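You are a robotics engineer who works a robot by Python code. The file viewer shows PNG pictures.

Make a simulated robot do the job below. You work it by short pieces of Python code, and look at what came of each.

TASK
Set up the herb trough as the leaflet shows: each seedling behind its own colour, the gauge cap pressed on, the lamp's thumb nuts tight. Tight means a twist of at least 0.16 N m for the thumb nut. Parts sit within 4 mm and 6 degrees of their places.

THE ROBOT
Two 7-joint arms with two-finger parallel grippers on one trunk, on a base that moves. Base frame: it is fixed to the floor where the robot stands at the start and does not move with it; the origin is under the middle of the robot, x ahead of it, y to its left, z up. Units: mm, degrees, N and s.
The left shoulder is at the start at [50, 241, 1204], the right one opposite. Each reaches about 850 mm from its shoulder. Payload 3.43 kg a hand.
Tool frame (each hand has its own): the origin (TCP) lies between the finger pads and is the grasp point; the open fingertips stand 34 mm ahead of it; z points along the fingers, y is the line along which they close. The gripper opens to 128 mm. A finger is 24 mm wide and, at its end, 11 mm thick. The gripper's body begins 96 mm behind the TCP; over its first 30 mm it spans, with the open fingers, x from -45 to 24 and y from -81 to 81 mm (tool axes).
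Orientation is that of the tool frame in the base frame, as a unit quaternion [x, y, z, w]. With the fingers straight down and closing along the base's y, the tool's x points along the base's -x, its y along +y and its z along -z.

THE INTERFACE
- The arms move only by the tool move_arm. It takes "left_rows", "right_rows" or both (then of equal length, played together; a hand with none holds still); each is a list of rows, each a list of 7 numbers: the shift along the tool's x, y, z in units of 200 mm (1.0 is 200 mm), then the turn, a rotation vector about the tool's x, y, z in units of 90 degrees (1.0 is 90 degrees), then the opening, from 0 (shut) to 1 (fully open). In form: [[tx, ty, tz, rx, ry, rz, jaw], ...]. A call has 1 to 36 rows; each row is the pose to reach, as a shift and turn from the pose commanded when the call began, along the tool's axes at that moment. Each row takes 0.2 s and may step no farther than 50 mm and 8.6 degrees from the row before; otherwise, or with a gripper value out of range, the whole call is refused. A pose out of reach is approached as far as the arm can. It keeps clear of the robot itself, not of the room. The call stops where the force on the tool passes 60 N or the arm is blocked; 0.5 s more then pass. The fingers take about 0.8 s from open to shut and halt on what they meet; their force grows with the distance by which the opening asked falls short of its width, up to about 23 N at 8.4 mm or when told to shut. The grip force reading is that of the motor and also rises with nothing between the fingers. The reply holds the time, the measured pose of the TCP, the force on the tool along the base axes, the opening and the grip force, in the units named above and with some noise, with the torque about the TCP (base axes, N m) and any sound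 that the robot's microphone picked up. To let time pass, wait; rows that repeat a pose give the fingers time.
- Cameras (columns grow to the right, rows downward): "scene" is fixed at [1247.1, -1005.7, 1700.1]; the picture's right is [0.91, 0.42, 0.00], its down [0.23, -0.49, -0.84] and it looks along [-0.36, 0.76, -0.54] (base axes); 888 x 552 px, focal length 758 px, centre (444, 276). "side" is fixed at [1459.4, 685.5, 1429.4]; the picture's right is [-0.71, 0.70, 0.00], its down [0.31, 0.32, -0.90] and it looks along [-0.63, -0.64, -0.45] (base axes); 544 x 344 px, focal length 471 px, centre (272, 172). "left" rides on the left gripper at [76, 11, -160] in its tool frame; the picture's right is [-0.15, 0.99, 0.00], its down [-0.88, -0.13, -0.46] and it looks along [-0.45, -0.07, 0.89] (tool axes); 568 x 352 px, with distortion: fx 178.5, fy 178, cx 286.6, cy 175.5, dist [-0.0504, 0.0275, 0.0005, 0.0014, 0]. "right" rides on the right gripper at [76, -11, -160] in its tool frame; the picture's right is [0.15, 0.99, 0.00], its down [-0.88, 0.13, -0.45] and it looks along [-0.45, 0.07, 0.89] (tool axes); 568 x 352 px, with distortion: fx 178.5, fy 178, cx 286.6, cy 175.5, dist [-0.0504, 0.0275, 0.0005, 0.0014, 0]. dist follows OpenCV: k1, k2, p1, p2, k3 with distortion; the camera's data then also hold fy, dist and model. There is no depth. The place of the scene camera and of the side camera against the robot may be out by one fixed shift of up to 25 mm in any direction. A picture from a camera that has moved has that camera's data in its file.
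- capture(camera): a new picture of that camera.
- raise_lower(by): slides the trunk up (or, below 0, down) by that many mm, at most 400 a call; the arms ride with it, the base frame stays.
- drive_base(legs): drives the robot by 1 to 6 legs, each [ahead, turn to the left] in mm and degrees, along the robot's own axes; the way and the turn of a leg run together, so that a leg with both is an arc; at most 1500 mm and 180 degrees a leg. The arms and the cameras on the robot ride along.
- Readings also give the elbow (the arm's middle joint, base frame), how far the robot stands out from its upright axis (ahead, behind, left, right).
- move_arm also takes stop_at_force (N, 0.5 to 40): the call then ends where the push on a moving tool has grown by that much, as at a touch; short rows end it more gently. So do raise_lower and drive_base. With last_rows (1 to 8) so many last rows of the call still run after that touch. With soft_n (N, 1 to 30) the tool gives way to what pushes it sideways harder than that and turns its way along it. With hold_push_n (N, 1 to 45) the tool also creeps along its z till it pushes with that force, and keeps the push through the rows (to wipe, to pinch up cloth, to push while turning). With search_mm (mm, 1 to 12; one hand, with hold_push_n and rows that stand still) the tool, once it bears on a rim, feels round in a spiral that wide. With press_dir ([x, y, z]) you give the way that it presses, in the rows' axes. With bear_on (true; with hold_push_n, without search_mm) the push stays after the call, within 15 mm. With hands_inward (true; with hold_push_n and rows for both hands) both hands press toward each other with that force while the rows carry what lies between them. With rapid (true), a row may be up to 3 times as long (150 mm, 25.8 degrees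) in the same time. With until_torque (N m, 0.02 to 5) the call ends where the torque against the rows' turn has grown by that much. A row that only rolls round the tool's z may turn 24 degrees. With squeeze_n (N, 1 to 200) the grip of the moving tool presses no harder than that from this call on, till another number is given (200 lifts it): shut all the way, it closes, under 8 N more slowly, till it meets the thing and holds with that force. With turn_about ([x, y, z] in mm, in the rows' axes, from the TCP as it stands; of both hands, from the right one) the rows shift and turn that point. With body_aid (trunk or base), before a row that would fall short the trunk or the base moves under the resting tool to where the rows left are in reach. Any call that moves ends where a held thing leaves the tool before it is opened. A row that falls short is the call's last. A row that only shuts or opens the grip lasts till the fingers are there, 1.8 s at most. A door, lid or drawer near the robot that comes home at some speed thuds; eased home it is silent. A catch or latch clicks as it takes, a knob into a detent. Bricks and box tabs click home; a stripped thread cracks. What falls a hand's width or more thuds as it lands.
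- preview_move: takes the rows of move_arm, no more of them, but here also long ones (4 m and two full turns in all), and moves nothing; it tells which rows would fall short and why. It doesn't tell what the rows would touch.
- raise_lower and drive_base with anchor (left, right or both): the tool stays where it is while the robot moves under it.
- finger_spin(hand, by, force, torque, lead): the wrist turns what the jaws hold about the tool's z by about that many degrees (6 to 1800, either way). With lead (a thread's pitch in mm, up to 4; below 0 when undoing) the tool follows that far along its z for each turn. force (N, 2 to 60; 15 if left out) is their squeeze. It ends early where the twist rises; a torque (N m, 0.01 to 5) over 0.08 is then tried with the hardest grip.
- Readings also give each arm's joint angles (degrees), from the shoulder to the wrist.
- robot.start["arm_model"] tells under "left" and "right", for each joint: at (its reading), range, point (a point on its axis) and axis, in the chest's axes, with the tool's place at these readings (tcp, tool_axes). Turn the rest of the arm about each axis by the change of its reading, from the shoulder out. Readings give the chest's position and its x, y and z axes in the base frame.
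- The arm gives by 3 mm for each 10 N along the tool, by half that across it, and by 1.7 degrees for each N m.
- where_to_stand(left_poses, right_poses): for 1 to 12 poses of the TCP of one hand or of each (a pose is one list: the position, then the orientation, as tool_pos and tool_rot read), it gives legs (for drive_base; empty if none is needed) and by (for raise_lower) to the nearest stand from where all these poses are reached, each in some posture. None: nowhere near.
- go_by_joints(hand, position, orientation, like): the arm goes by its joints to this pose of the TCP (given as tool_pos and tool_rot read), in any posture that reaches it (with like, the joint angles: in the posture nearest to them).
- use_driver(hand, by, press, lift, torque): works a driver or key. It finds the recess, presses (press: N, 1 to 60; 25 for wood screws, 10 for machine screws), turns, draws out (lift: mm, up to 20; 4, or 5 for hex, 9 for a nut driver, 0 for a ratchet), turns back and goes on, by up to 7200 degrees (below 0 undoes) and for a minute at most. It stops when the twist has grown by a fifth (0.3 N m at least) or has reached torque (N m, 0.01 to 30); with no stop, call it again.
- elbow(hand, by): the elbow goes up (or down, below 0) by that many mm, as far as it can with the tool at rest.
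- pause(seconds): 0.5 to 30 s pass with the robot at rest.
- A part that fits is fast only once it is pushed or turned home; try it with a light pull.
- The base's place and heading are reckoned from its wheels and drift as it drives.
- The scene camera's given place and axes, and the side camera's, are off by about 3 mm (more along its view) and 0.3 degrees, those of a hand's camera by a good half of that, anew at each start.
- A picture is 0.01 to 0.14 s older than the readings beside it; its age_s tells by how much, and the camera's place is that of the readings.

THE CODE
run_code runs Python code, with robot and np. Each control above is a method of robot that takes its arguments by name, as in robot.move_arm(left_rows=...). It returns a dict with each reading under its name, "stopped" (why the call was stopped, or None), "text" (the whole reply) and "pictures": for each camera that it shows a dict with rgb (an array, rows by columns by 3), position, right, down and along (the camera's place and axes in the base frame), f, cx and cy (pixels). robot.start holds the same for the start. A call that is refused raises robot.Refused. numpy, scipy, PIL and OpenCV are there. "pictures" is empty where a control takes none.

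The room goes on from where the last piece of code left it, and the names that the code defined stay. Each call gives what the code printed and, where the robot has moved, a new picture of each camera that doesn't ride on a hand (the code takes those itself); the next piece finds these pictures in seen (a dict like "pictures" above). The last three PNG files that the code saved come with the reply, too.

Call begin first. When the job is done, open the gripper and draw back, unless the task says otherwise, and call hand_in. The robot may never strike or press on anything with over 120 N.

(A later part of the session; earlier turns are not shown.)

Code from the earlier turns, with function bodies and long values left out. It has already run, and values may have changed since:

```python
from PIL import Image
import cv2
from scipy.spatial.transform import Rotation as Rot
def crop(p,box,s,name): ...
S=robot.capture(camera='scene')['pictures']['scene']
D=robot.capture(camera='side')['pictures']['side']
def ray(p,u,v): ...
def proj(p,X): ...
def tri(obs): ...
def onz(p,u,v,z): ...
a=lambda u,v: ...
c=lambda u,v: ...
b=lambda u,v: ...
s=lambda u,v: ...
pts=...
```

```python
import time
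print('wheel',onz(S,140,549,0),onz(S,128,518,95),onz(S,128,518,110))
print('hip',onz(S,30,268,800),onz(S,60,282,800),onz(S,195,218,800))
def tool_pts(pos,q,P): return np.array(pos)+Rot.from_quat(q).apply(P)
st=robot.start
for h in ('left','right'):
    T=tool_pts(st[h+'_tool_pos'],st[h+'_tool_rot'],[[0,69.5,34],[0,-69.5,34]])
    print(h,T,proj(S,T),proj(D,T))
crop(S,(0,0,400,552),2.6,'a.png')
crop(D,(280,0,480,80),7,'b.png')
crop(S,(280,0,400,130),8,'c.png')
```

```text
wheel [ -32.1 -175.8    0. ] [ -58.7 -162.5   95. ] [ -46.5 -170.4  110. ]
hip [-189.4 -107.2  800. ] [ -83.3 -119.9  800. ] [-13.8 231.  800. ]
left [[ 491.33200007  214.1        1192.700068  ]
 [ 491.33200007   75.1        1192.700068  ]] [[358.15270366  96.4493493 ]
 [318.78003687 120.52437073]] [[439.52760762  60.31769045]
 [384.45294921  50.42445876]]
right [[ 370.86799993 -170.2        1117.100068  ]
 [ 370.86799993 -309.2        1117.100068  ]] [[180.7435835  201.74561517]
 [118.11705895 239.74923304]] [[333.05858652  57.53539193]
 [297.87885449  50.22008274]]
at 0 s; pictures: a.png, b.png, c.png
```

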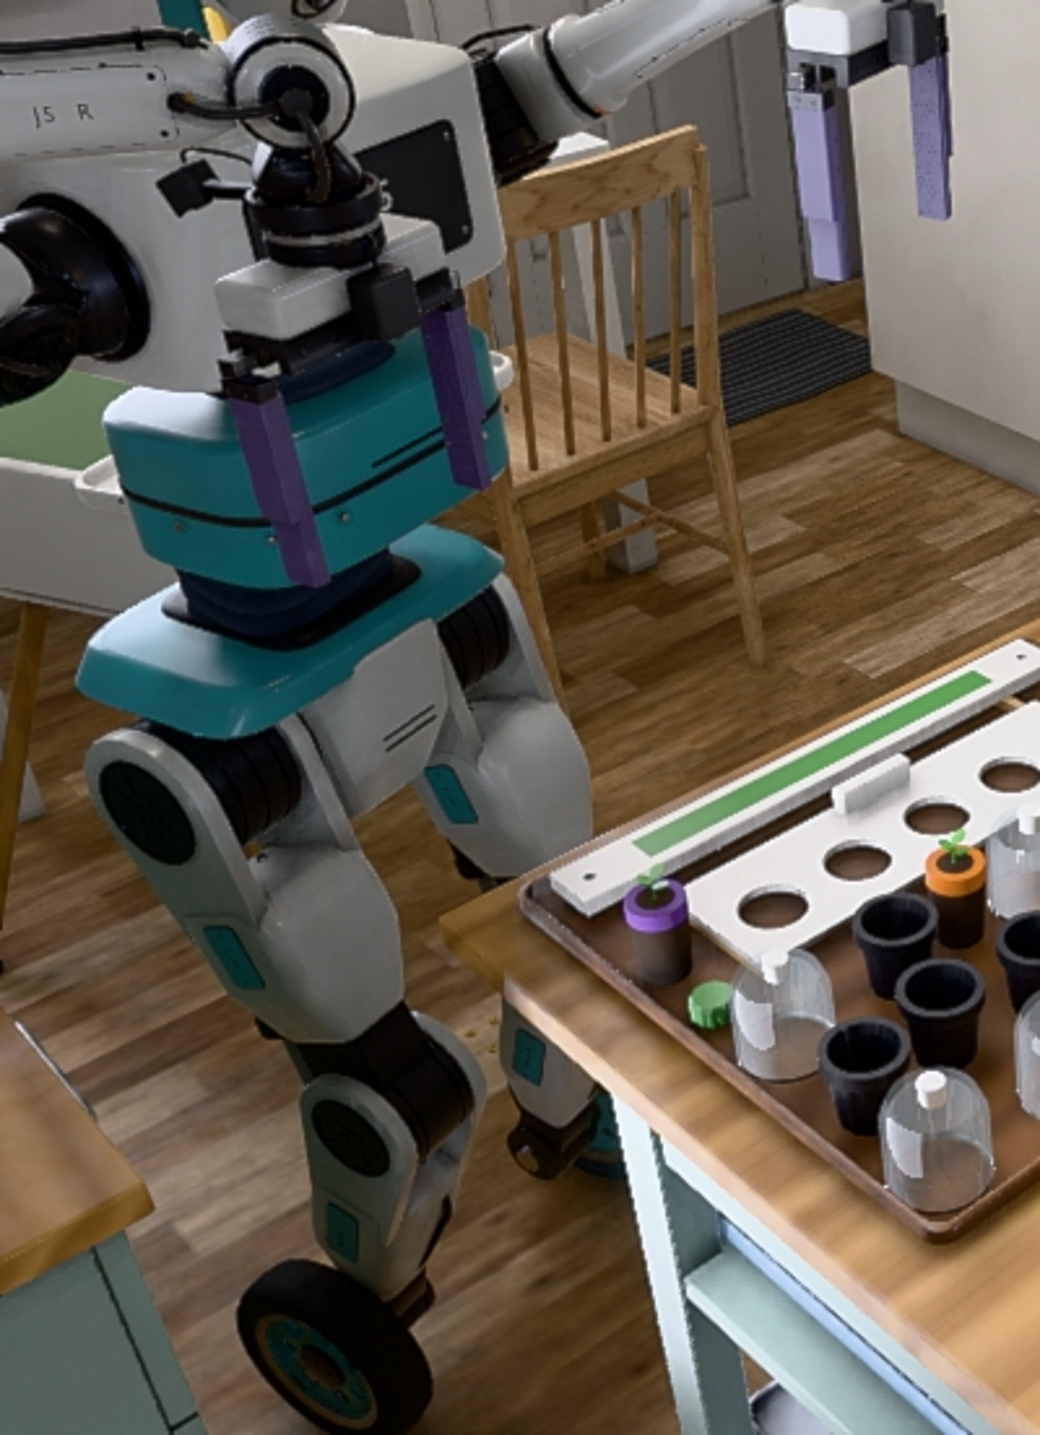

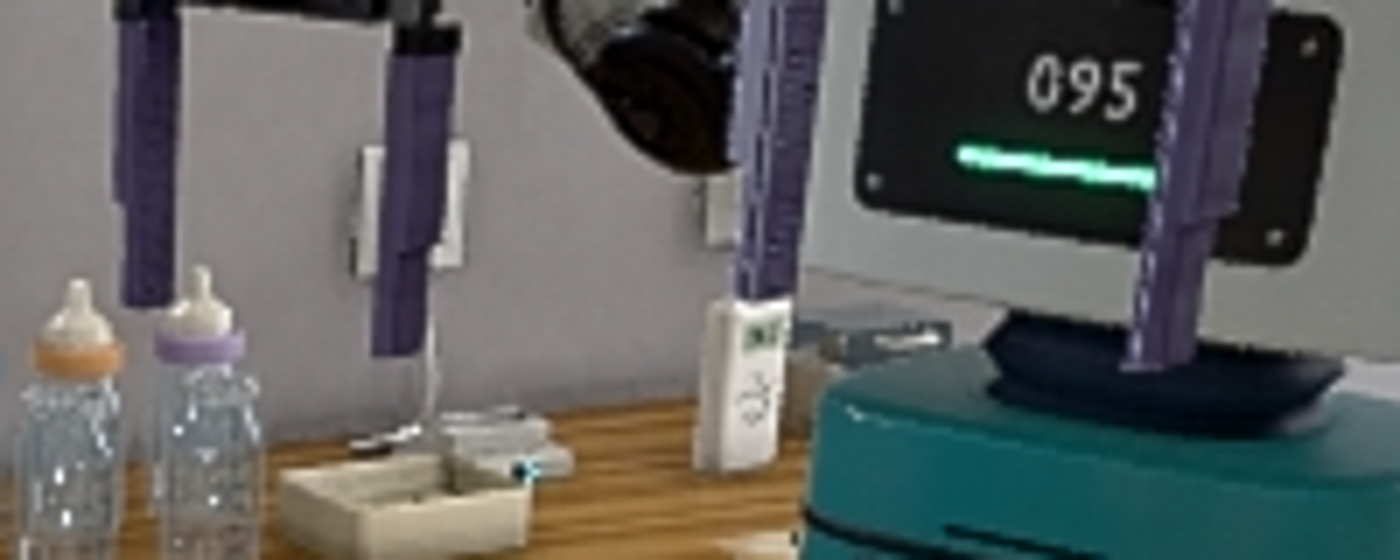

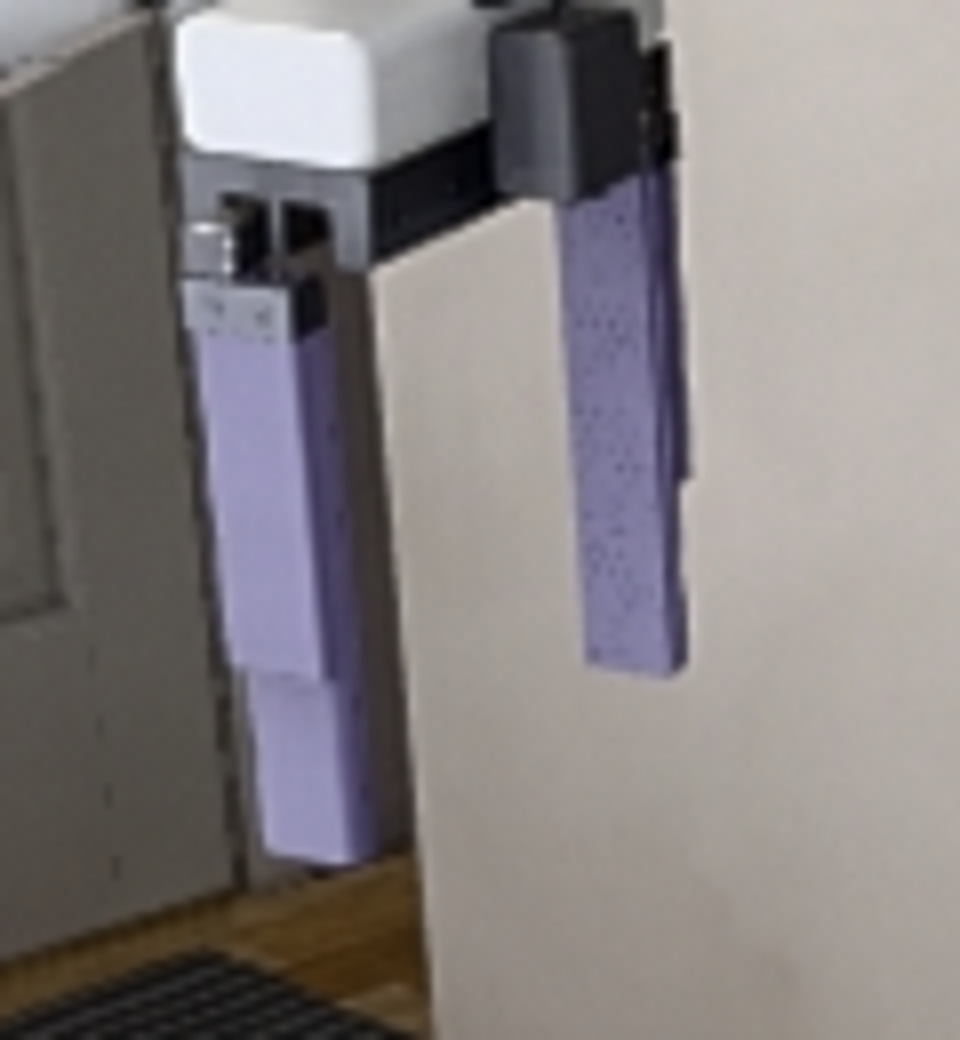

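```python
obsT=[([(S,359.4-.5,83.5-.5),(D,445.7-.5,52.4-.5)],[491.3,214.1,1192.7]),([(S,319.5,106.5),(D,388.8,42.1)],[491.3,75.1,1192.7]),
([(S,181.5,185.5),(D,336.1,50)],[370.9,-170.2,1117.1]),([(S,119.5,223),(D,300.8,42.8)],[370.9,-309.2,1117.1])]
for o,X in obsT:
    Y,e=tri(o);print(Y-X,e)
AM=robot.start['arm_model']
def rotm(ax,a):
    x,y,z=ax;K=np.array([[0,-z,y],[z,0,-x],[-y,x,0]]);return np.eye(3)+np.sin(a)*K+(1-np.cos(a))*K@K
def fk(h,q):
    m=AM[h];R=np.eye(3);t=np.zeros(3);P=[];A=[]
    for i in range(7):
        p=np.array(m['point'][i]);ax=np.array(m['axis'][i]);ax=ax/np.linalg.norm(ax)
        P.append(R@p+t);A.append(R@ax)
        Ri=rotm(ax,np.radians(q[i]-m['at'][i]));t=R@(p-Ri@p)+t;R=R@Ri
    return R@np.array(m['tcp'])+t,R@np.array(m['tool_axes']).T,np.array(P),np.array(A)
def ik(h,p,Rt,q0,it=80,qref=None):
    q=np.array(q0,float);rg=np.array(AM[h]['range'])
    for k in range(it):
        x,R,P,A=fk(h,q)
        e=np.r_[p-x,200*Rot.from_matrix(Rt@R.T).as_rotvec()]
        if np.linalg.norm(e)<0.3: break
        J=np.vstack([np.cross(A,x-P).T,200*A.T])
        dq=J.T@np.linalg.solve(J@J.T+100*np.eye(6),e)
        dq=np.degrees(dq);dq*=min(1,20/np.abs(dq).max())
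        q=np.clip(q+dq,rg[:,0],rg[:,1])
    return q,np.linalg.norm(e),P[3]
def Rdown(yaw):
    return Rot.from_euler('z',yaw,degrees=True).as_matrix()@np.diag([-1.,1,-1])
rng=np.random.default_rng(0)
def sols(h,p,Rt,n=25):
    rg=np.array(AM[h]['range']);out=[]
    for i in range(n):
        q,e,el=ik(h,p,Rt,rng.uniform(rg[:,0],rg[:,1]),it=50)
        if e<1: out.append((np.minimum(q-rg[:,0],rg[:,1]-q).min(),q,el))
    return out
t0=time.time()
for az in (30,0,-30,-60,-90,-120,-140):
  for r in (300,450,570):
    p=np.array([50+r*np.cos(np.radians(az)),-241+r*np.sin(np.radians(az)),-260])
    o=sols('right',p,Rdown(az),14)
    o=[x for x in o if x[2][2]>0]
    if o:
        bb=max(o,key=lambda x:x[0]);print(az,r,len(o),round(bb[0]),bb[1].round(),bb[2].round())
    else: print(az,r,'none')
print(time.time()-t0)
```

```text
[-1.9  9.5 21.2] [2.3, 2.3]
[-1.5  8.9 21.5] [1.5, 1.5]
[-0.6  9.7 24.2] [1.3, 1.3]
[-0.7 10.7 23.8] [0.1, 0.1]
30 300 none
30 450 1 7 [ 126.   -4. -140.   93.  -41.   48. -151.] [ 309. -208.  168.]
30 570 1 11 [ 104.  -12. -129.   50.  130.  -71.   19.] [ 344. -164.   63.]
0 300 4 13 [ 124.   54. -134.  129.   96.  -66.   66.] [ 219. -483.   96.]
0 450 3 19 [ 113.   38. -128.   93.  108.  -67.   44.] [ 287. -421.   88.]
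0 570 2 15 [  98.   22. -117.   50.  -68.   77. -157.] [ 342. -341.   34.]
-30 300 3 15 [  67.   93.  -73.  129.  -93.   85. -114.] [  57. -552.    4.]
-30 450 5 31 [  97.   75. -103.   93.  -88.   84. -133.] [ 149. -536.    8.]
-30 570 1 1 [-65. 140.  15.  50. 147. -66.  14.] [ 277. -436.   83.]
-60 300 none
-60 450 5 38 [  45.  108.  -64.   93.  -78.   73. -134.] [   1. -542.   61.]
-60 570 8 24 [-42. 103.  14.  50. 117. -75.  22.] [ 114. -542.   43.]
-90 300 2 15 [ 94.  28.  95. 129. -88. -82. -66.] [ 314. -404.   17.]
-90 450 4 14 [  41.  133.  -93.   93.  -52.   53. -144.] [ -80. -481.  148.]
-90 570 4 25 [ 41. 113. -94.  50. 139. -68.  16.] [ -16. -535.   76.]
-120 300 4 15 [121.  56.  78. 129.  86.  69. 114.] [ 181. -510.   82.]
-120 450 2 30 [ 94.  75.  91.  93.  89.  85. 133.] [ 112. -545.    4.]
-120 570 4 8 [  70.  139. -121.   50.  133.  -70.   18.] [-163. -457.   67.]
-140 300 3 15 [100.  78.  87. 129. -88. -84. -66.] [  96. -548.    9.]
-140 450 1 0 [ 43.  98. 147.  93.  85.  80. 133.] [   1. -547.   28.]
-140 570 1 21 [  75.  118.  126.   50. -110.  -78.  -24.] [-109. -506.   31.]
15.456751346588135
at 0 s; pictures: none, as the robot has not moved
```

```python
ST={'r':robot.start};JAW={'left':1.0,'right':1.0}
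def upd(r):
    if 'right_tool_pos' in r: ST['r']=r
    return r
def pose(h='right'):
    r=ST['r'];return np.array(r[h+'_tool_pos'],float),Rot.from_quat(r[h+'_tool_rot']).as_matrix()
def brief(r=None,h='right'):
    r=r or ST['r']
    R=Rot.from_quat(r[h+'_tool_rot']).as_matrix()
    yaw=np.degrees(np.arctan2(-R[0,1],R[1,1]))
    print(f"t={r['time_s']} pos={r[h+'_tool_pos']} yaw={yaw:.1f} z={R[:,2].round(3)} F={r[h+'_ft_force']} T={r[h+'_torque']} w={r[h+'_grip_width']} gf={r[h+'_gripper_force']} el={r[h+'_elbow']} q={r[h+'_joint angles']} chz={r['chest position'][2]} stop={r['stopped']}")
    known=('time_s','left_','right_','trunk travel','robot x','stands out','chest ')
    for l in r['text'].split('\n'):
        if not l.startswith(known): print('   >',l)
def mkrows(h,way,jaw=None,step=30,astep=6,hold=0,ease=True):
    p0,R0=pose(h);rows=[];pa,Ra=p0,R0
    j=JAW[h] if jaw is None else jaw
    for (pb,Rb) in way:
        pb=np.array(pb,float);Rb=Ra if Rb is None else Rb
        rv=Rot.from_matrix(Ra.T@Rb).as_rotvec()
        n=max(1,int(np.ceil(max(np.linalg.norm(pb-pa)/step,np.degrees(np.linalg.norm(rv))/astep))))
        ts=[(i+1)/n for i in range(n)]
        if ease and n>=3:
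            ts=[0.35/n]+[(0.35+(n-0.7)*(i+1)/n)/n for i in range(n)]+[1.0]
        for t in ts:
            p=pa+(pb-pa)*t;R=Ra@Rot.from_rotvec(rv*t).as_matrix()
            rows.append(list(R0.T@(p-p0)/200)+list(Rot.from_matrix(R0.T@R).as_rotvec()/(np.pi/2))+[j])
        pa,Ra=pb,Rb
    rows+= [rows[-1]]*hold
    return [[float(x) for x in r] for r in rows],j
def go(way,h='right',jaw=None,step=30,astep=6,hold=0,ease=True,show=True,**kw):
    rows,j=mkrows(h,way,jaw,step,astep,hold,ease)
    assert len(rows)<=36,len(rows)
    r=upd(robot.move_arm(**{h+'_rows':rows},**kw));JAW[h]=j
    if show or r['stopped']: brief(r,h)
    return r
def prev(way,h='right',**kw):
    rows,j=mkrows(h,way,**kw);r=robot.preview_move(**{h+'_rows':rows[:36]});print(r['text']);return r
def cap(c):
    r=upd(robot.capture(camera=c));p=r['pictures'][c];p['tool']=pose(c) if c in('left','right') else None;return p
r=upd(robot.raise_lower(by=24));brief(r)
p,R=pose()
prev([([330,-260,1290],R)])
r=go([([330,-260,1290],R)])
print(r['text'])
```

```text
t=0.9 pos=[371.8, -238.4, 1176.2] yaw=-0.0 z=[ 0.  0. -1.] F=[0.2, 0.0, 0.0] T=[-0.03, 0.03, 0.03] w=128.0 gf=0.0 el=[168.6, -463.5, 1410.6] q=[-29.8, 131.8, 52.2, 112.9, 127.9, -88.1, 51.0] chz=1226.4 stop=None
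every row is in reach
t=2.8 pos=[327.8, -261.1, 1290.4] yaw=-0.0 z=[ 0.002  0.    -1.   ] F=[-0.3, 0.4, 0.2] T=[-0.01, 0.02, -0.01] w=128.0 gf=0.0 el=[126.5, -460.5, 1432.1] q=[-17.0, 131.7, 55.9, 103.6, 138.2, -105.3, 47.6] chz=1226.4 stop=None
   > right joints allow a turn about the tool's z of: [140.0, -230.0]
time_s: 2.8
left_tool_pos: [491.2, 145.4, 1251.0]
left_tool_rot: [0.0, 1.0, 0.0, -0.001]
left_ft_force: [-0.7, 0.1, -0.1]
left_torque: [0.02, 0.0, 0.0]
left_grip_width: 128.1
left_gripper_force: 0.0
left_joint angles: [119.2, 23.9, -87.8, 70.5, -68.3, 111.5, -128.7]
left_elbow: [302.4, 347.4, 1369.6]
right_tool_pos: [327.8, -261.1, 1290.4]
right_tool_rot: [0.0, 1.0, 0.0, 0.001]
right_ft_force: [-0.3, 0.4, 0.2]
right_torque: [-0.01, 0.02, -0.01]
right_grip_width: 128.0
right_gripper_force: 0.0
right_joint angles: [-17.0, 131.7, 55.9, 103.6, 138.2, -105.3, 47.6]
right_elbow: [126.5, -460.5, 1432.1]
right joints allow a turn about the tool's z of: [140.0, -230.0]
trunk travel left (down, up): [-399.0, 2.0]
robot x, y, heading: [0.2, 3.5, -0.2]
stands out: [539.0, 280.0, 412.0, 535.0]
chest position: [-0.4, 0.4, 1226.4]
chest axes: [[1.0, 0.0, 0.0], [0.0, 1.0, 0.0], [0.0, 0.0, 1.0]]
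at 3 s; pictures: scene, side
```

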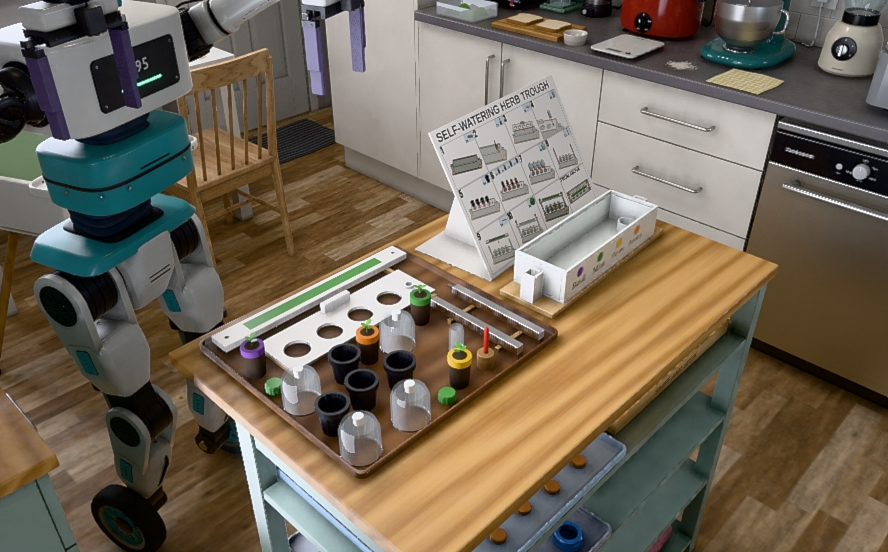

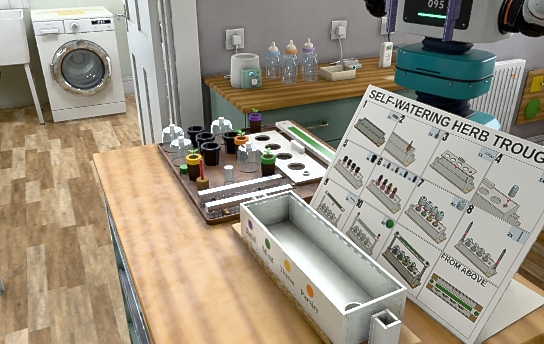

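```python
def avgcap(c,n=5):
    ps=[cap(c) for i in range(n)]
    p=dict(ps[-1]);p['rgb']=np.mean([q['rgb'].astype(float) for q in ps],0).round().astype(np.uint8)
    for k in ('position','right','down','along'): p[k]=np.mean([q[k] for q in ps],0)
    if p.get('tool') is not None:
        p['tool']=(np.mean([q['tool'][0] for q in ps],0),Rot.from_matrix([q['tool'][1] for q in ps]).mean().as_matrix())
    return p
S0=avgcap('scene',8);D0=avgcap('side',8)
crop(D0,(300,75,544,344),5.5,'b.png')
r=upd(robot.drive_base(legs=[[0,46],[400,0]]));print(r['text'])
L=cap('left');crop(L,(0,0,568,352),2,'left.png')
Rr=cap('right');crop(Rr,(0,0,568,352),2,'right.png')
```

```text
time_s: 7.5
left_tool_pos: [518.8, 727.2, 1252.5]
left_tool_rot: [-0.385, 0.923, 0.0, 0.0]
left_ft_force: [-0.3, -0.5, 0.0]
left_torque: [0.03, 0.0, 0.01]
left_grip_width: 128.1
left_gripper_force: 0.1
left_joint angles: [119.2, 24.0, -87.7, 70.8, -68.3, 111.5, -128.6]
left_elbow: [242.8, 742.9, 1371.1]
right_tool_pos: [690.4, 329.0, 1290.2]
right_tool_rot: [-0.385, 0.923, 0.001, 0.0]
right_ft_force: [-0.3, -0.4, 0.4]
right_torque: [0.03, -0.04, 0.03]
right_grip_width: 128.0
right_gripper_force: 0.0
right_joint angles: [-18.2, 131.2, 57.3, 103.8, 137.6, -105.8, 48.3]
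right_elbow: [697.3, 42.7, 1430.3]
trunk travel left (down, up): [-399.0, 2.0]
robot x, y, heading: [276.0, 277.6, 45.5]
stands out: [537.0, 280.0, 413.0, 536.0]
chest position: [274.9, 277.3, 1227.4]
chest axes: [[0.7029, 0.7113, 0.0012], [-0.7113, 0.7029, 0.0], [-0.0008, -0.0008, 1.0]]
at 7 s; pictures: scene, side, b.png, left.png, right.png
```

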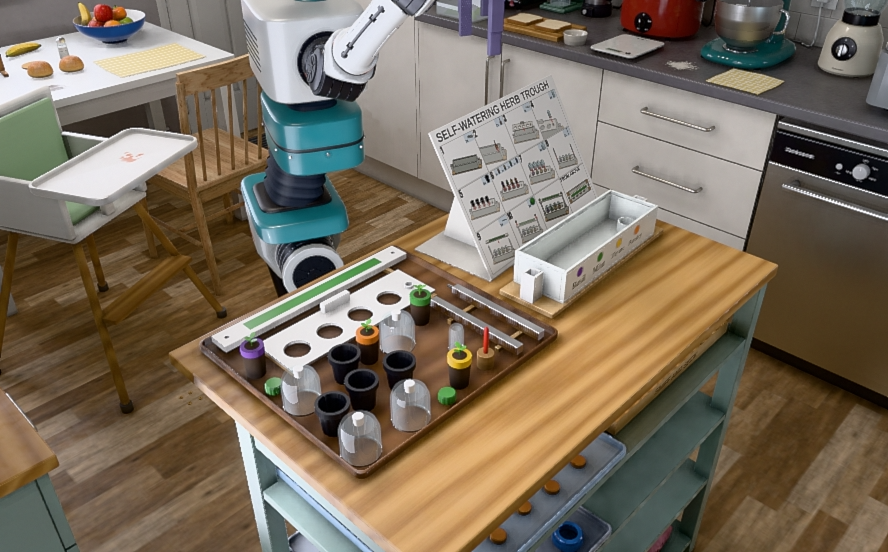

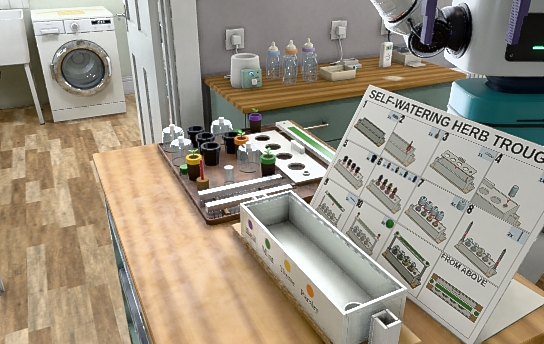

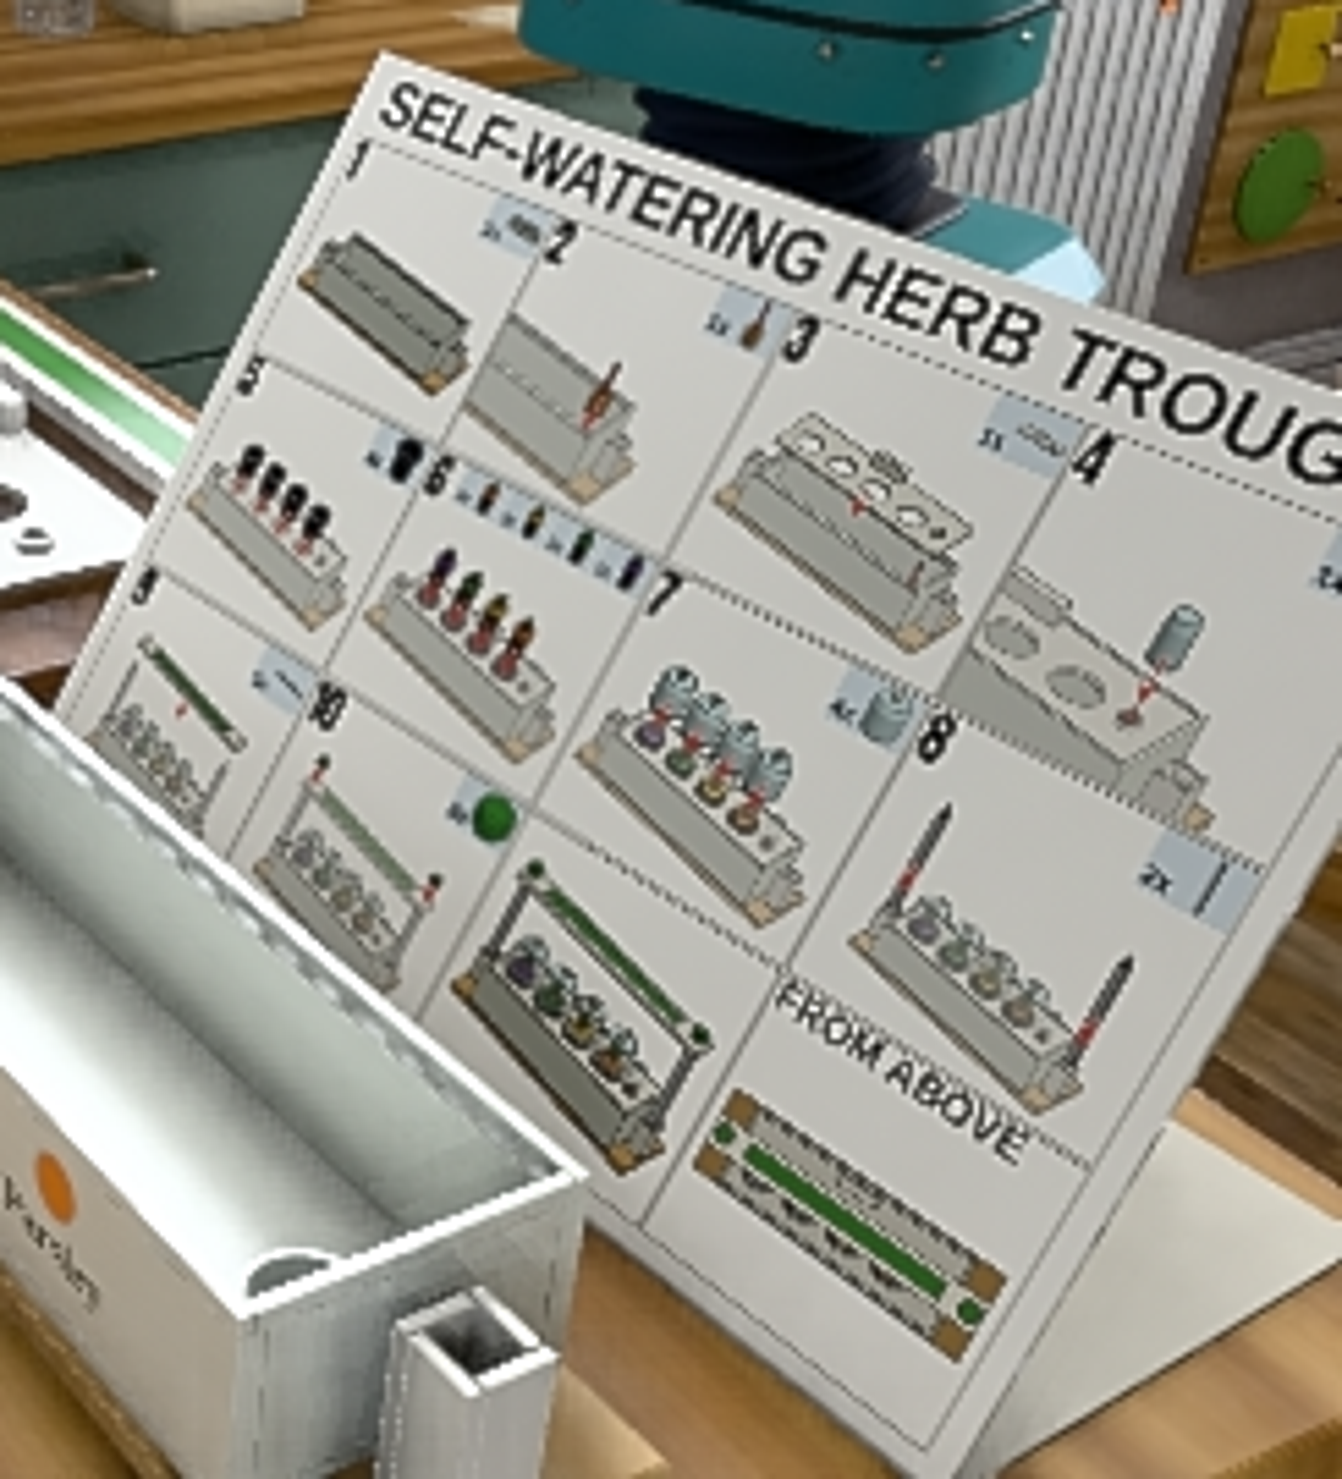

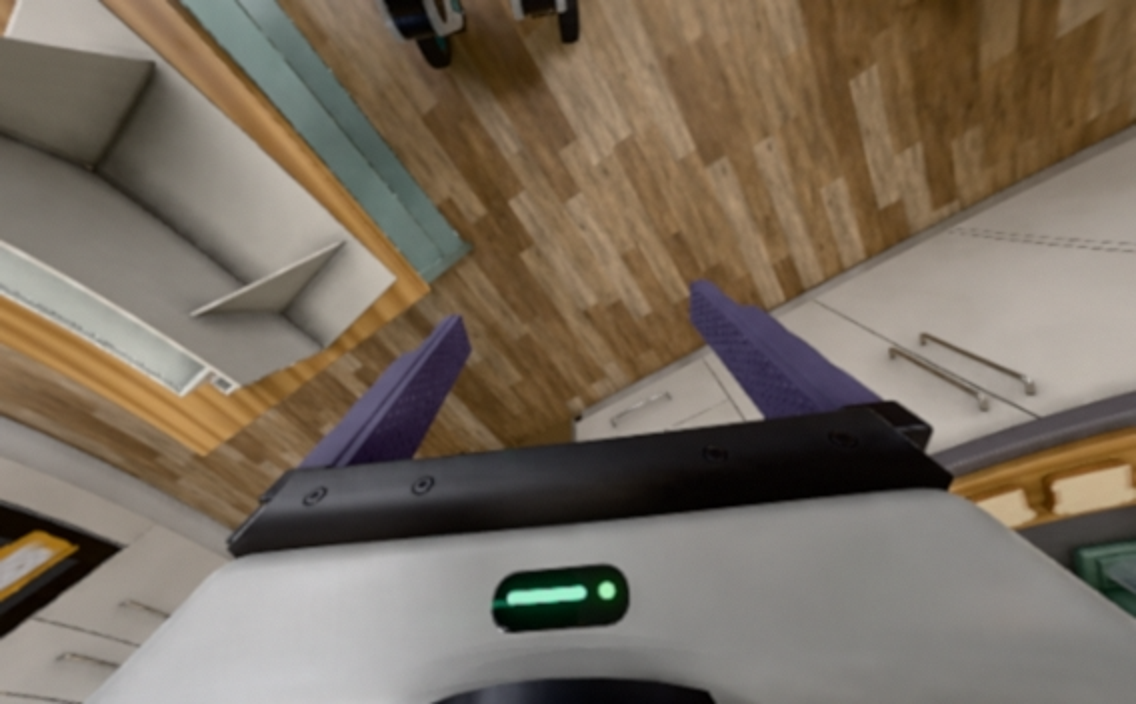

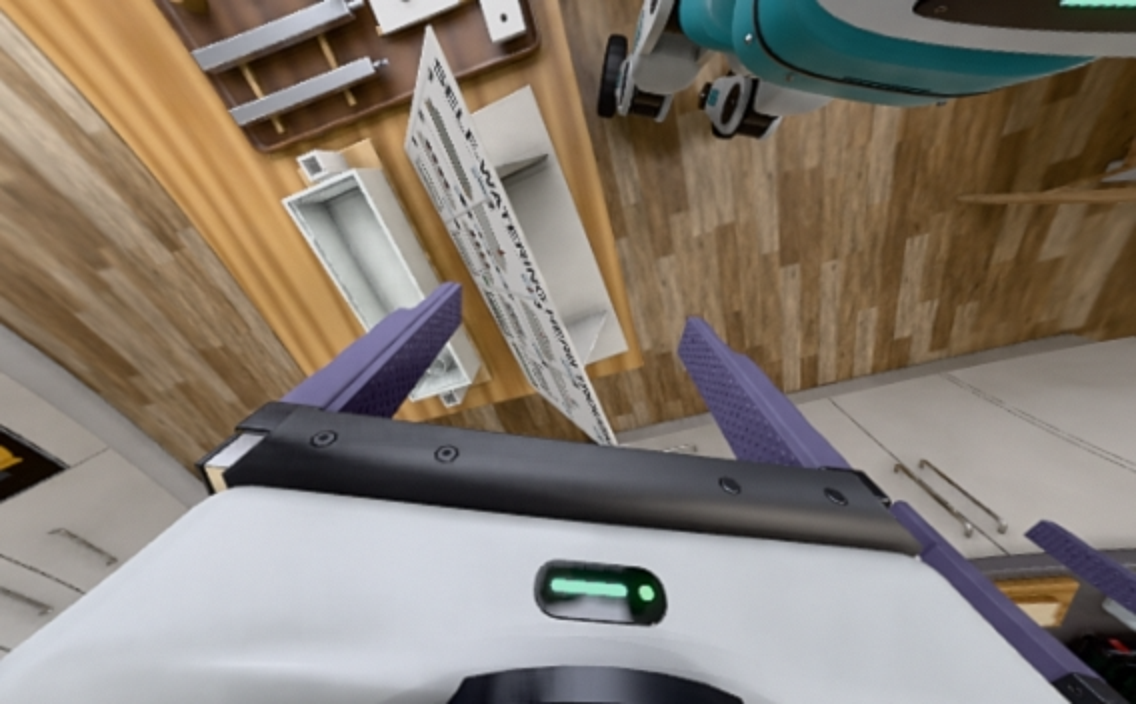

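```python
TH=np.radians(-18.0);U=np.array([np.cos(TH),np.sin(TH),0]);V=np.array([-np.sin(TH),np.cos(TH),0]);Z=np.array([0,0,1.])
uv=lambda X:np.array([np.dot(X,U),np.dot(X,V),X[2]]).round(1)
h2=lambda p,u,v:(p,u/2-.25,v/2-.25)
X,e=tri([h2(L,430,290),h2(Rr,642,366)]);print('nearL corner',X,uv(X),e)
X,e=tri([h2(L,396,277),h2(Rr,628,351)]);print('plate corner',X,uv(X),e)
for px in [(553,0),(575,100),(598,200),(620,290),(642,366)]: print(uv(onz(*h2(Rr,*px),880)))
for px in [(168,0),(300,150),(430,290)]: print(uv(onz(*h2(L,*px),880)))
print('leg foot',uv(onz(*h2(L,472,249),0)))
def rob(X):
    x,y,h=ST['r']['robot x, y, heading'];return Rot.from_euler('z',-h,degrees=True).apply(np.array(X)-[x,y,0]).round()
for n,px,z in [('wheel front',(604,116),100),('wheel rear',(617,36),100),('wheel out',(601,76),150),('knee',(660,120),380),('hip',(640,20),650),('hipcover',(681,15),800)]:
    X=onz(*h2(Rr,*px),z);print(n,rob(X),uv(X))
print(uv([276,277.6,0]))
```

```text
nearL corner [732.7 601.4 871. ] [511.  798.4 871. ] [5.3, 5.3]
plate corner [735.6 552.1 887.2] [529.  752.4 887.2] [3.8, 3.8]
[498.  266.6 880. ]
[504.  370.7 880. ]
[510.7 500.6 880. ]
[515.9 645.1 880. ]
[514.8 797.5 880. ]
[496.2 398.2 880. ]
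[505.  556.6 880. ]
[501.7 794.9 880. ]
leg foot [706.2 781.8   0. ]
wheel front [  77. -200.  100.] [389.8 329.6 100. ]
wheel rear [-127. -198.  100.] [297.2 147.1 100. ]
wheel out [ -15. -229.  150.] [375.3 233.4 150. ]
knee [101. -71. 380.] [285.7 408.1 380. ]
hip [   0. -193.  650.] [349.9 263.3 650. ]
hipcover [  34. -153.  800.] [328.6 311.8 800. ]
[176.7 349.3   0. ]
at 7 s; pictures: none, as the robot has not moved
```

```python
r=upd(robot.drive_base(legs=[[138,0],[0,-19]]));print(r['text'])
Rr=cap('right');crop(Rr,(0,0,568,352),2,'right.png')
print(uv(r['chest position']))
```

```text
time_s: 10.2
left_tool_pos: [745.0, 729.7, 1251.3]
left_tool_rot: [-0.235, 0.972, 0.0, 0.0]
left_ft_force: [-0.6, -0.3, 0.3]
left_torque: [0.02, 0.01, 0.0]
left_grip_width: 128.1
left_gripper_force: 0.1
left_joint angles: [119.2, 23.9, -87.7, 70.6, -68.4, 111.5, -128.6]
left_elbow: [486.8, 827.9, 1370.4]
right_tool_pos: [783.5, 295.3, 1289.4]
right_tool_rot: [-0.234, 0.972, -0.001, 0.0]
right_ft_force: [0.6, 0.3, 0.4]
right_torque: [0.0, 0.02, 0.01]
right_grip_width: 128.0
right_gripper_force: 0.1
right_joint angles: [-18.2, 131.2, 57.3, 103.8, 137.6, -105.7, 48.3]
right_elbow: [698.8, 20.8, 1433.4]
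trunk travel left (down, up): [-399.0, 3.0]
robot x, y, heading: [370.7, 378.5, 27.4]
stands out: [539.0, 280.0, 412.0, 536.0]
chest position: [372.5, 376.3, 1227.5]
chest axes: [[0.8896, 0.4568, 0.0001], [-0.4568, 0.8896, 0.0002], [0.0, -0.0002, 1.0]]
[ 238.   473.  1227.5]
at 10 s; pictures: scene, side, right.png
```

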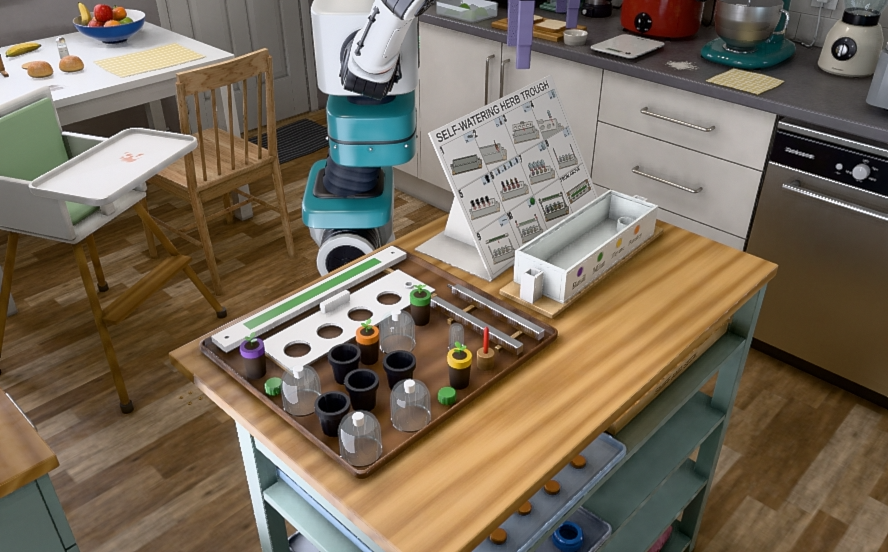

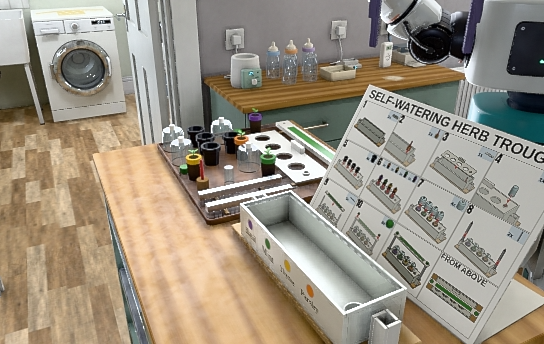

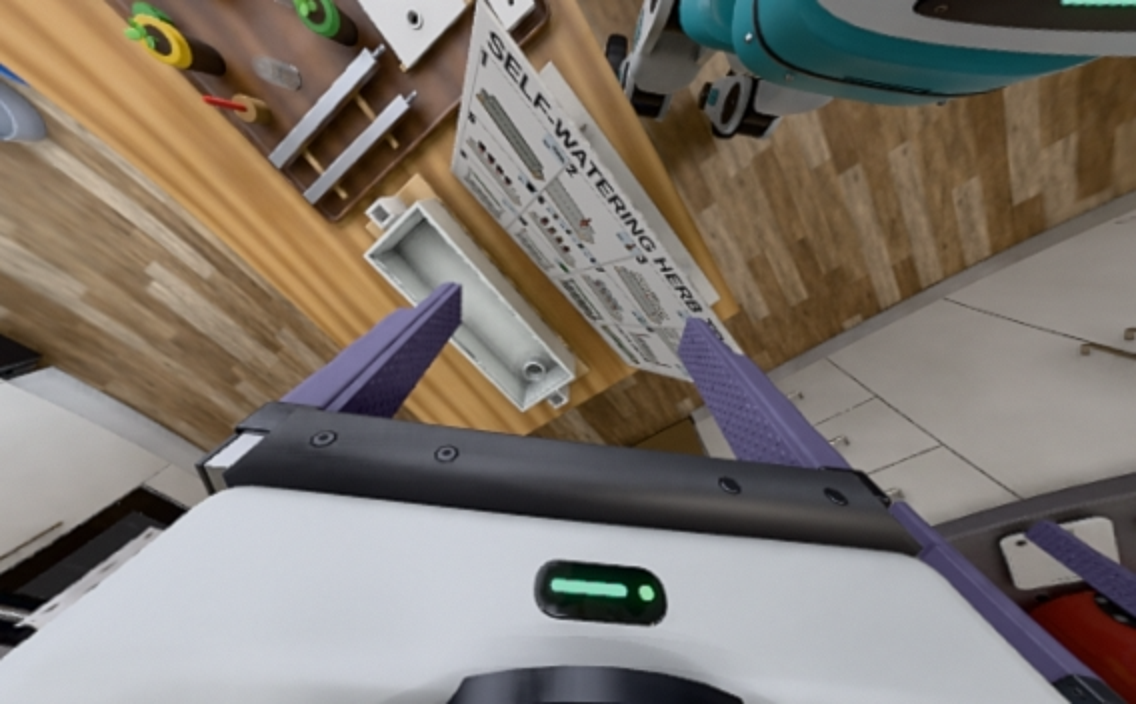

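```python
def W(u,v,z): return u*U+v*V+z*Z
def Rt(yaw=0,tilt=0):
    # yaw relative to table u axis; tilt>0: fingers point outward along the yaw direction
    return Rot.from_euler('z',yaw+np.degrees(TH),degrees=True).as_matrix()@Rot.from_euler('y',-tilt,degrees=True).as_matrix()@np.diag([-1.,1,-1])
def chest():
    r=ST['r'];return np.array(r['chest position']),np.array(r['chest axes'])
print(np.array(ST['r']['chest axes']))
def toch(p,R):
    c,A=chest();hd=ST['r']['robot x, y, heading'][2];M=Rot.from_euler('z',hd,degrees=True).as_matrix()
    return M.T@(p-c),M.T@R
def frch(p):
    c,A=chest();hd=ST['r']['robot x, y, heading'][2];M=Rot.from_euler('z',hd,degrees=True).as_matrix()
    return M@p+c
from scipy.optimize import least_squares
def ike(p,R,q0,ez,h='right'):
    pc,Rc=toch(p,R);rg=np.array(AM[h]['range'])
    def f(q):
        x,Rr_,P,A=fk(h,q)
        return np.r_[x-pc,200*Rot.from_matrix(Rc@Rr_.T).as_rotvec(),0.05*(P[3][2]-ez),0.002*(q-q0)]
    s=least_squares(f,np.clip(q0,rg[:,0]+3.1,rg[:,1]-3.1),bounds=(rg[:,0]+3,rg[:,1]-3),max_nfev=60)
    return s.x,np.linalg.norm(s.fun[:6]),uv(frch(fk(h,s.x)[2][3]))
T=[('sockL nut',830,736,1140),('gauge',830,685,1000),('hole1',825,430,1000),('sockR',826,358,1140),('float',892,165,970),('dome3',893,-4,980),('pot',830,-70,950),('purple',641,-102,960),('deck',615,100,930),('lamp',545,110,930)]
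for nm,q0 in [('A',np.array([120,20,-130,60,110,-70,40.])),('B',np.array([-50,140,40,60,130,-70,40.]))]:
    q=q0
    for n,u,v,z in T:
        q,e,el=ike(W(u,v,z),Rt(0),q,90);print(nm,n,q.round(),round(e,1),el)
```

```text
[[ 8.896e-01  4.568e-01  1.000e-04]
 [-4.568e-01  8.896e-01  2.000e-04]
 [ 0.000e+00 -2.000e-04  1.000e+00]]
A sockL nut [ 108.   23.  -99.   49.  104. -100.   71.] 0.0 [ 714.3  464.7 1317.6]
A gauge [ 112.   33. -129.   72.  117.  -73.   74.] 0.0 [ 733.   412.3 1317.5]
A hole1 [ 141.   82. -144.  108.   95.  -85.   68.] 0.2 [ 696.1  160.  1261.9]
A sockR [ 167.   85. -144.  101.  100. -112.   60.] 15.2 [ 681.1  140.3 1260.6]
A float [ 33. 112. -62.  84. 113. -67.  17.] 0.0 [ 620.5   99.3 1317.3]
A dome3 [ 22. 111. -76.  53. 141. -67. -21.] 0.0 [ 633.7  109.7 1317.4]
A pot [ 28. 113. -99.  53. 157. -61. -37.] 0.0 [ 617.4   97.2 1317.5]
A purple [  56.  144. -114.   83.  131.  -55.  -35.] 0.3 [ 443.1   56.8 1356.6]
A deck [  21.  144. -105.  129.  135.  -17.  -13.] 0.6 [ 522.   135.7 1449.1]
A lamp [  15.  144. -115.  138.  161.   -4.  -46.] 8.8 [ 535.6  150.8 1457.1]
B sockL nut [-63. 144.  70.  71. 111. -86.  77.] 39.5 [ 729.6  390.3 1340.4]
B gauge [-63. 144.  47.  79. 118. -66.  75.] 17.4 [ 732.8  388.5 1333. ]
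B hole1 [-21. 109.   9. 108. 104. -73.  66.] 0.0 [ 691.4  173.2 1317.5]
B sockR [  20.  107.   -6.  103.  109. -100.   57.] 0.0 [ 648.4  122.6 1317.5]
B float [ 33. 112. -62.  84. 113. -67.  17.] 0.0 [ 620.5   99.5 1317.5]
B dome3 [ 22. 111. -76.  53. 141. -67. -21.] 0.0 [ 633.7  109.7 1317.4]
B pot [ 28. 113. -99.  53. 157. -61. -37.] 0.0 [ 617.4   97.2 1317.5]
B purple [  56.  144. -114.   83.  131.  -55.  -35.] 0.3 [ 443.1   56.8 1356.6]
B deck [  21.  144. -105.  129.  135.  -17.  -13.] 0.6 [ 522.   135.7 1449.1]
B lamp [  15.  144. -115.  138.  161.   -4.  -46.] 8.8 [ 535.6  150.8 1457.1]
at 10 s; pictures: none, as the robot has not moved
```

```python
def brief(r=None,h='right'):
    r=r or ST['r']
    R=Rot.from_quat(r[h+'_tool_rot']).as_matrix()
    yaw=np.degrees(np.arctan2(-R[0,1],R[1,1])-TH)
    F=np.array(r[h+'_ft_force']);Tq=np.array(r[h+'_torque']);M=np.array([U,V,Z])
    print(f"t={r['time_s']} uvz={uv(r[h+'_tool_pos'])} yaw={yaw:.1f} z={(M@R[:,2]).round(3)} F={(M@F).round(1)} T={(M@Tq).round(2)} w={r[h+'_grip_width']} gf={r[h+'_gripper_force']} el={uv(r[h+'_elbow']).round()} q={np.round(r[h+'_joint angles'])} chz={r['chest position'][2]} stop={r['stopped']}")
    known=('time_s','left_','right_','trunk travel','robot x','stands out','chest ','right joints allow','left joints allow')
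    for l in r['text'].split('\n'):
        if not l.startswith(known): print('   >',l)
np.set_printoptions(suppress=True,linewidth=200)
way=[(W(760,250,1270),Rt(0)),(W(800,130,1080),Rt(0))]
prev(way)
go(way)
P1=avgcap('right',3);crop(P1,(0,0,568,260),2.7,'a.png')
go([(W(780,-20,1080),Rt(0))])
P2=avgcap('right',3);crop(P2,(0,0,568,260),2.7,'b.png')
```

```text
every row is in reach
t=14.9 uvz=[ 800.2  131.6 1078.9] yaw=0.3 z=[ 0.003  0.005 -1.   ] F=[-1.  -0.7  0.5] T=[-0.04  0.02  0.01] w=128.0 gf=0.1 el=[ 509.   50. 1320.] q=[ 62. 130. -67. 100. 107. -88.  19.] chz=1227.0 stop=None
t=16.9 uvz=[ 778.2  -21.7 1080.8] yaw=-0.2 z=[-0.004 -0.003 -1.   ] F=[-0.2  0.   0.6] T=[-0.   -0.03  0.  ] w=128.0 gf=0.1 el=[ 483.   44. 1312.] q=[ 66. 134. -76.  78. 106. -90.  -8.] chz=1227.0 stop=None
at 17 s; pictures: scene, side, a.png, b.png
```

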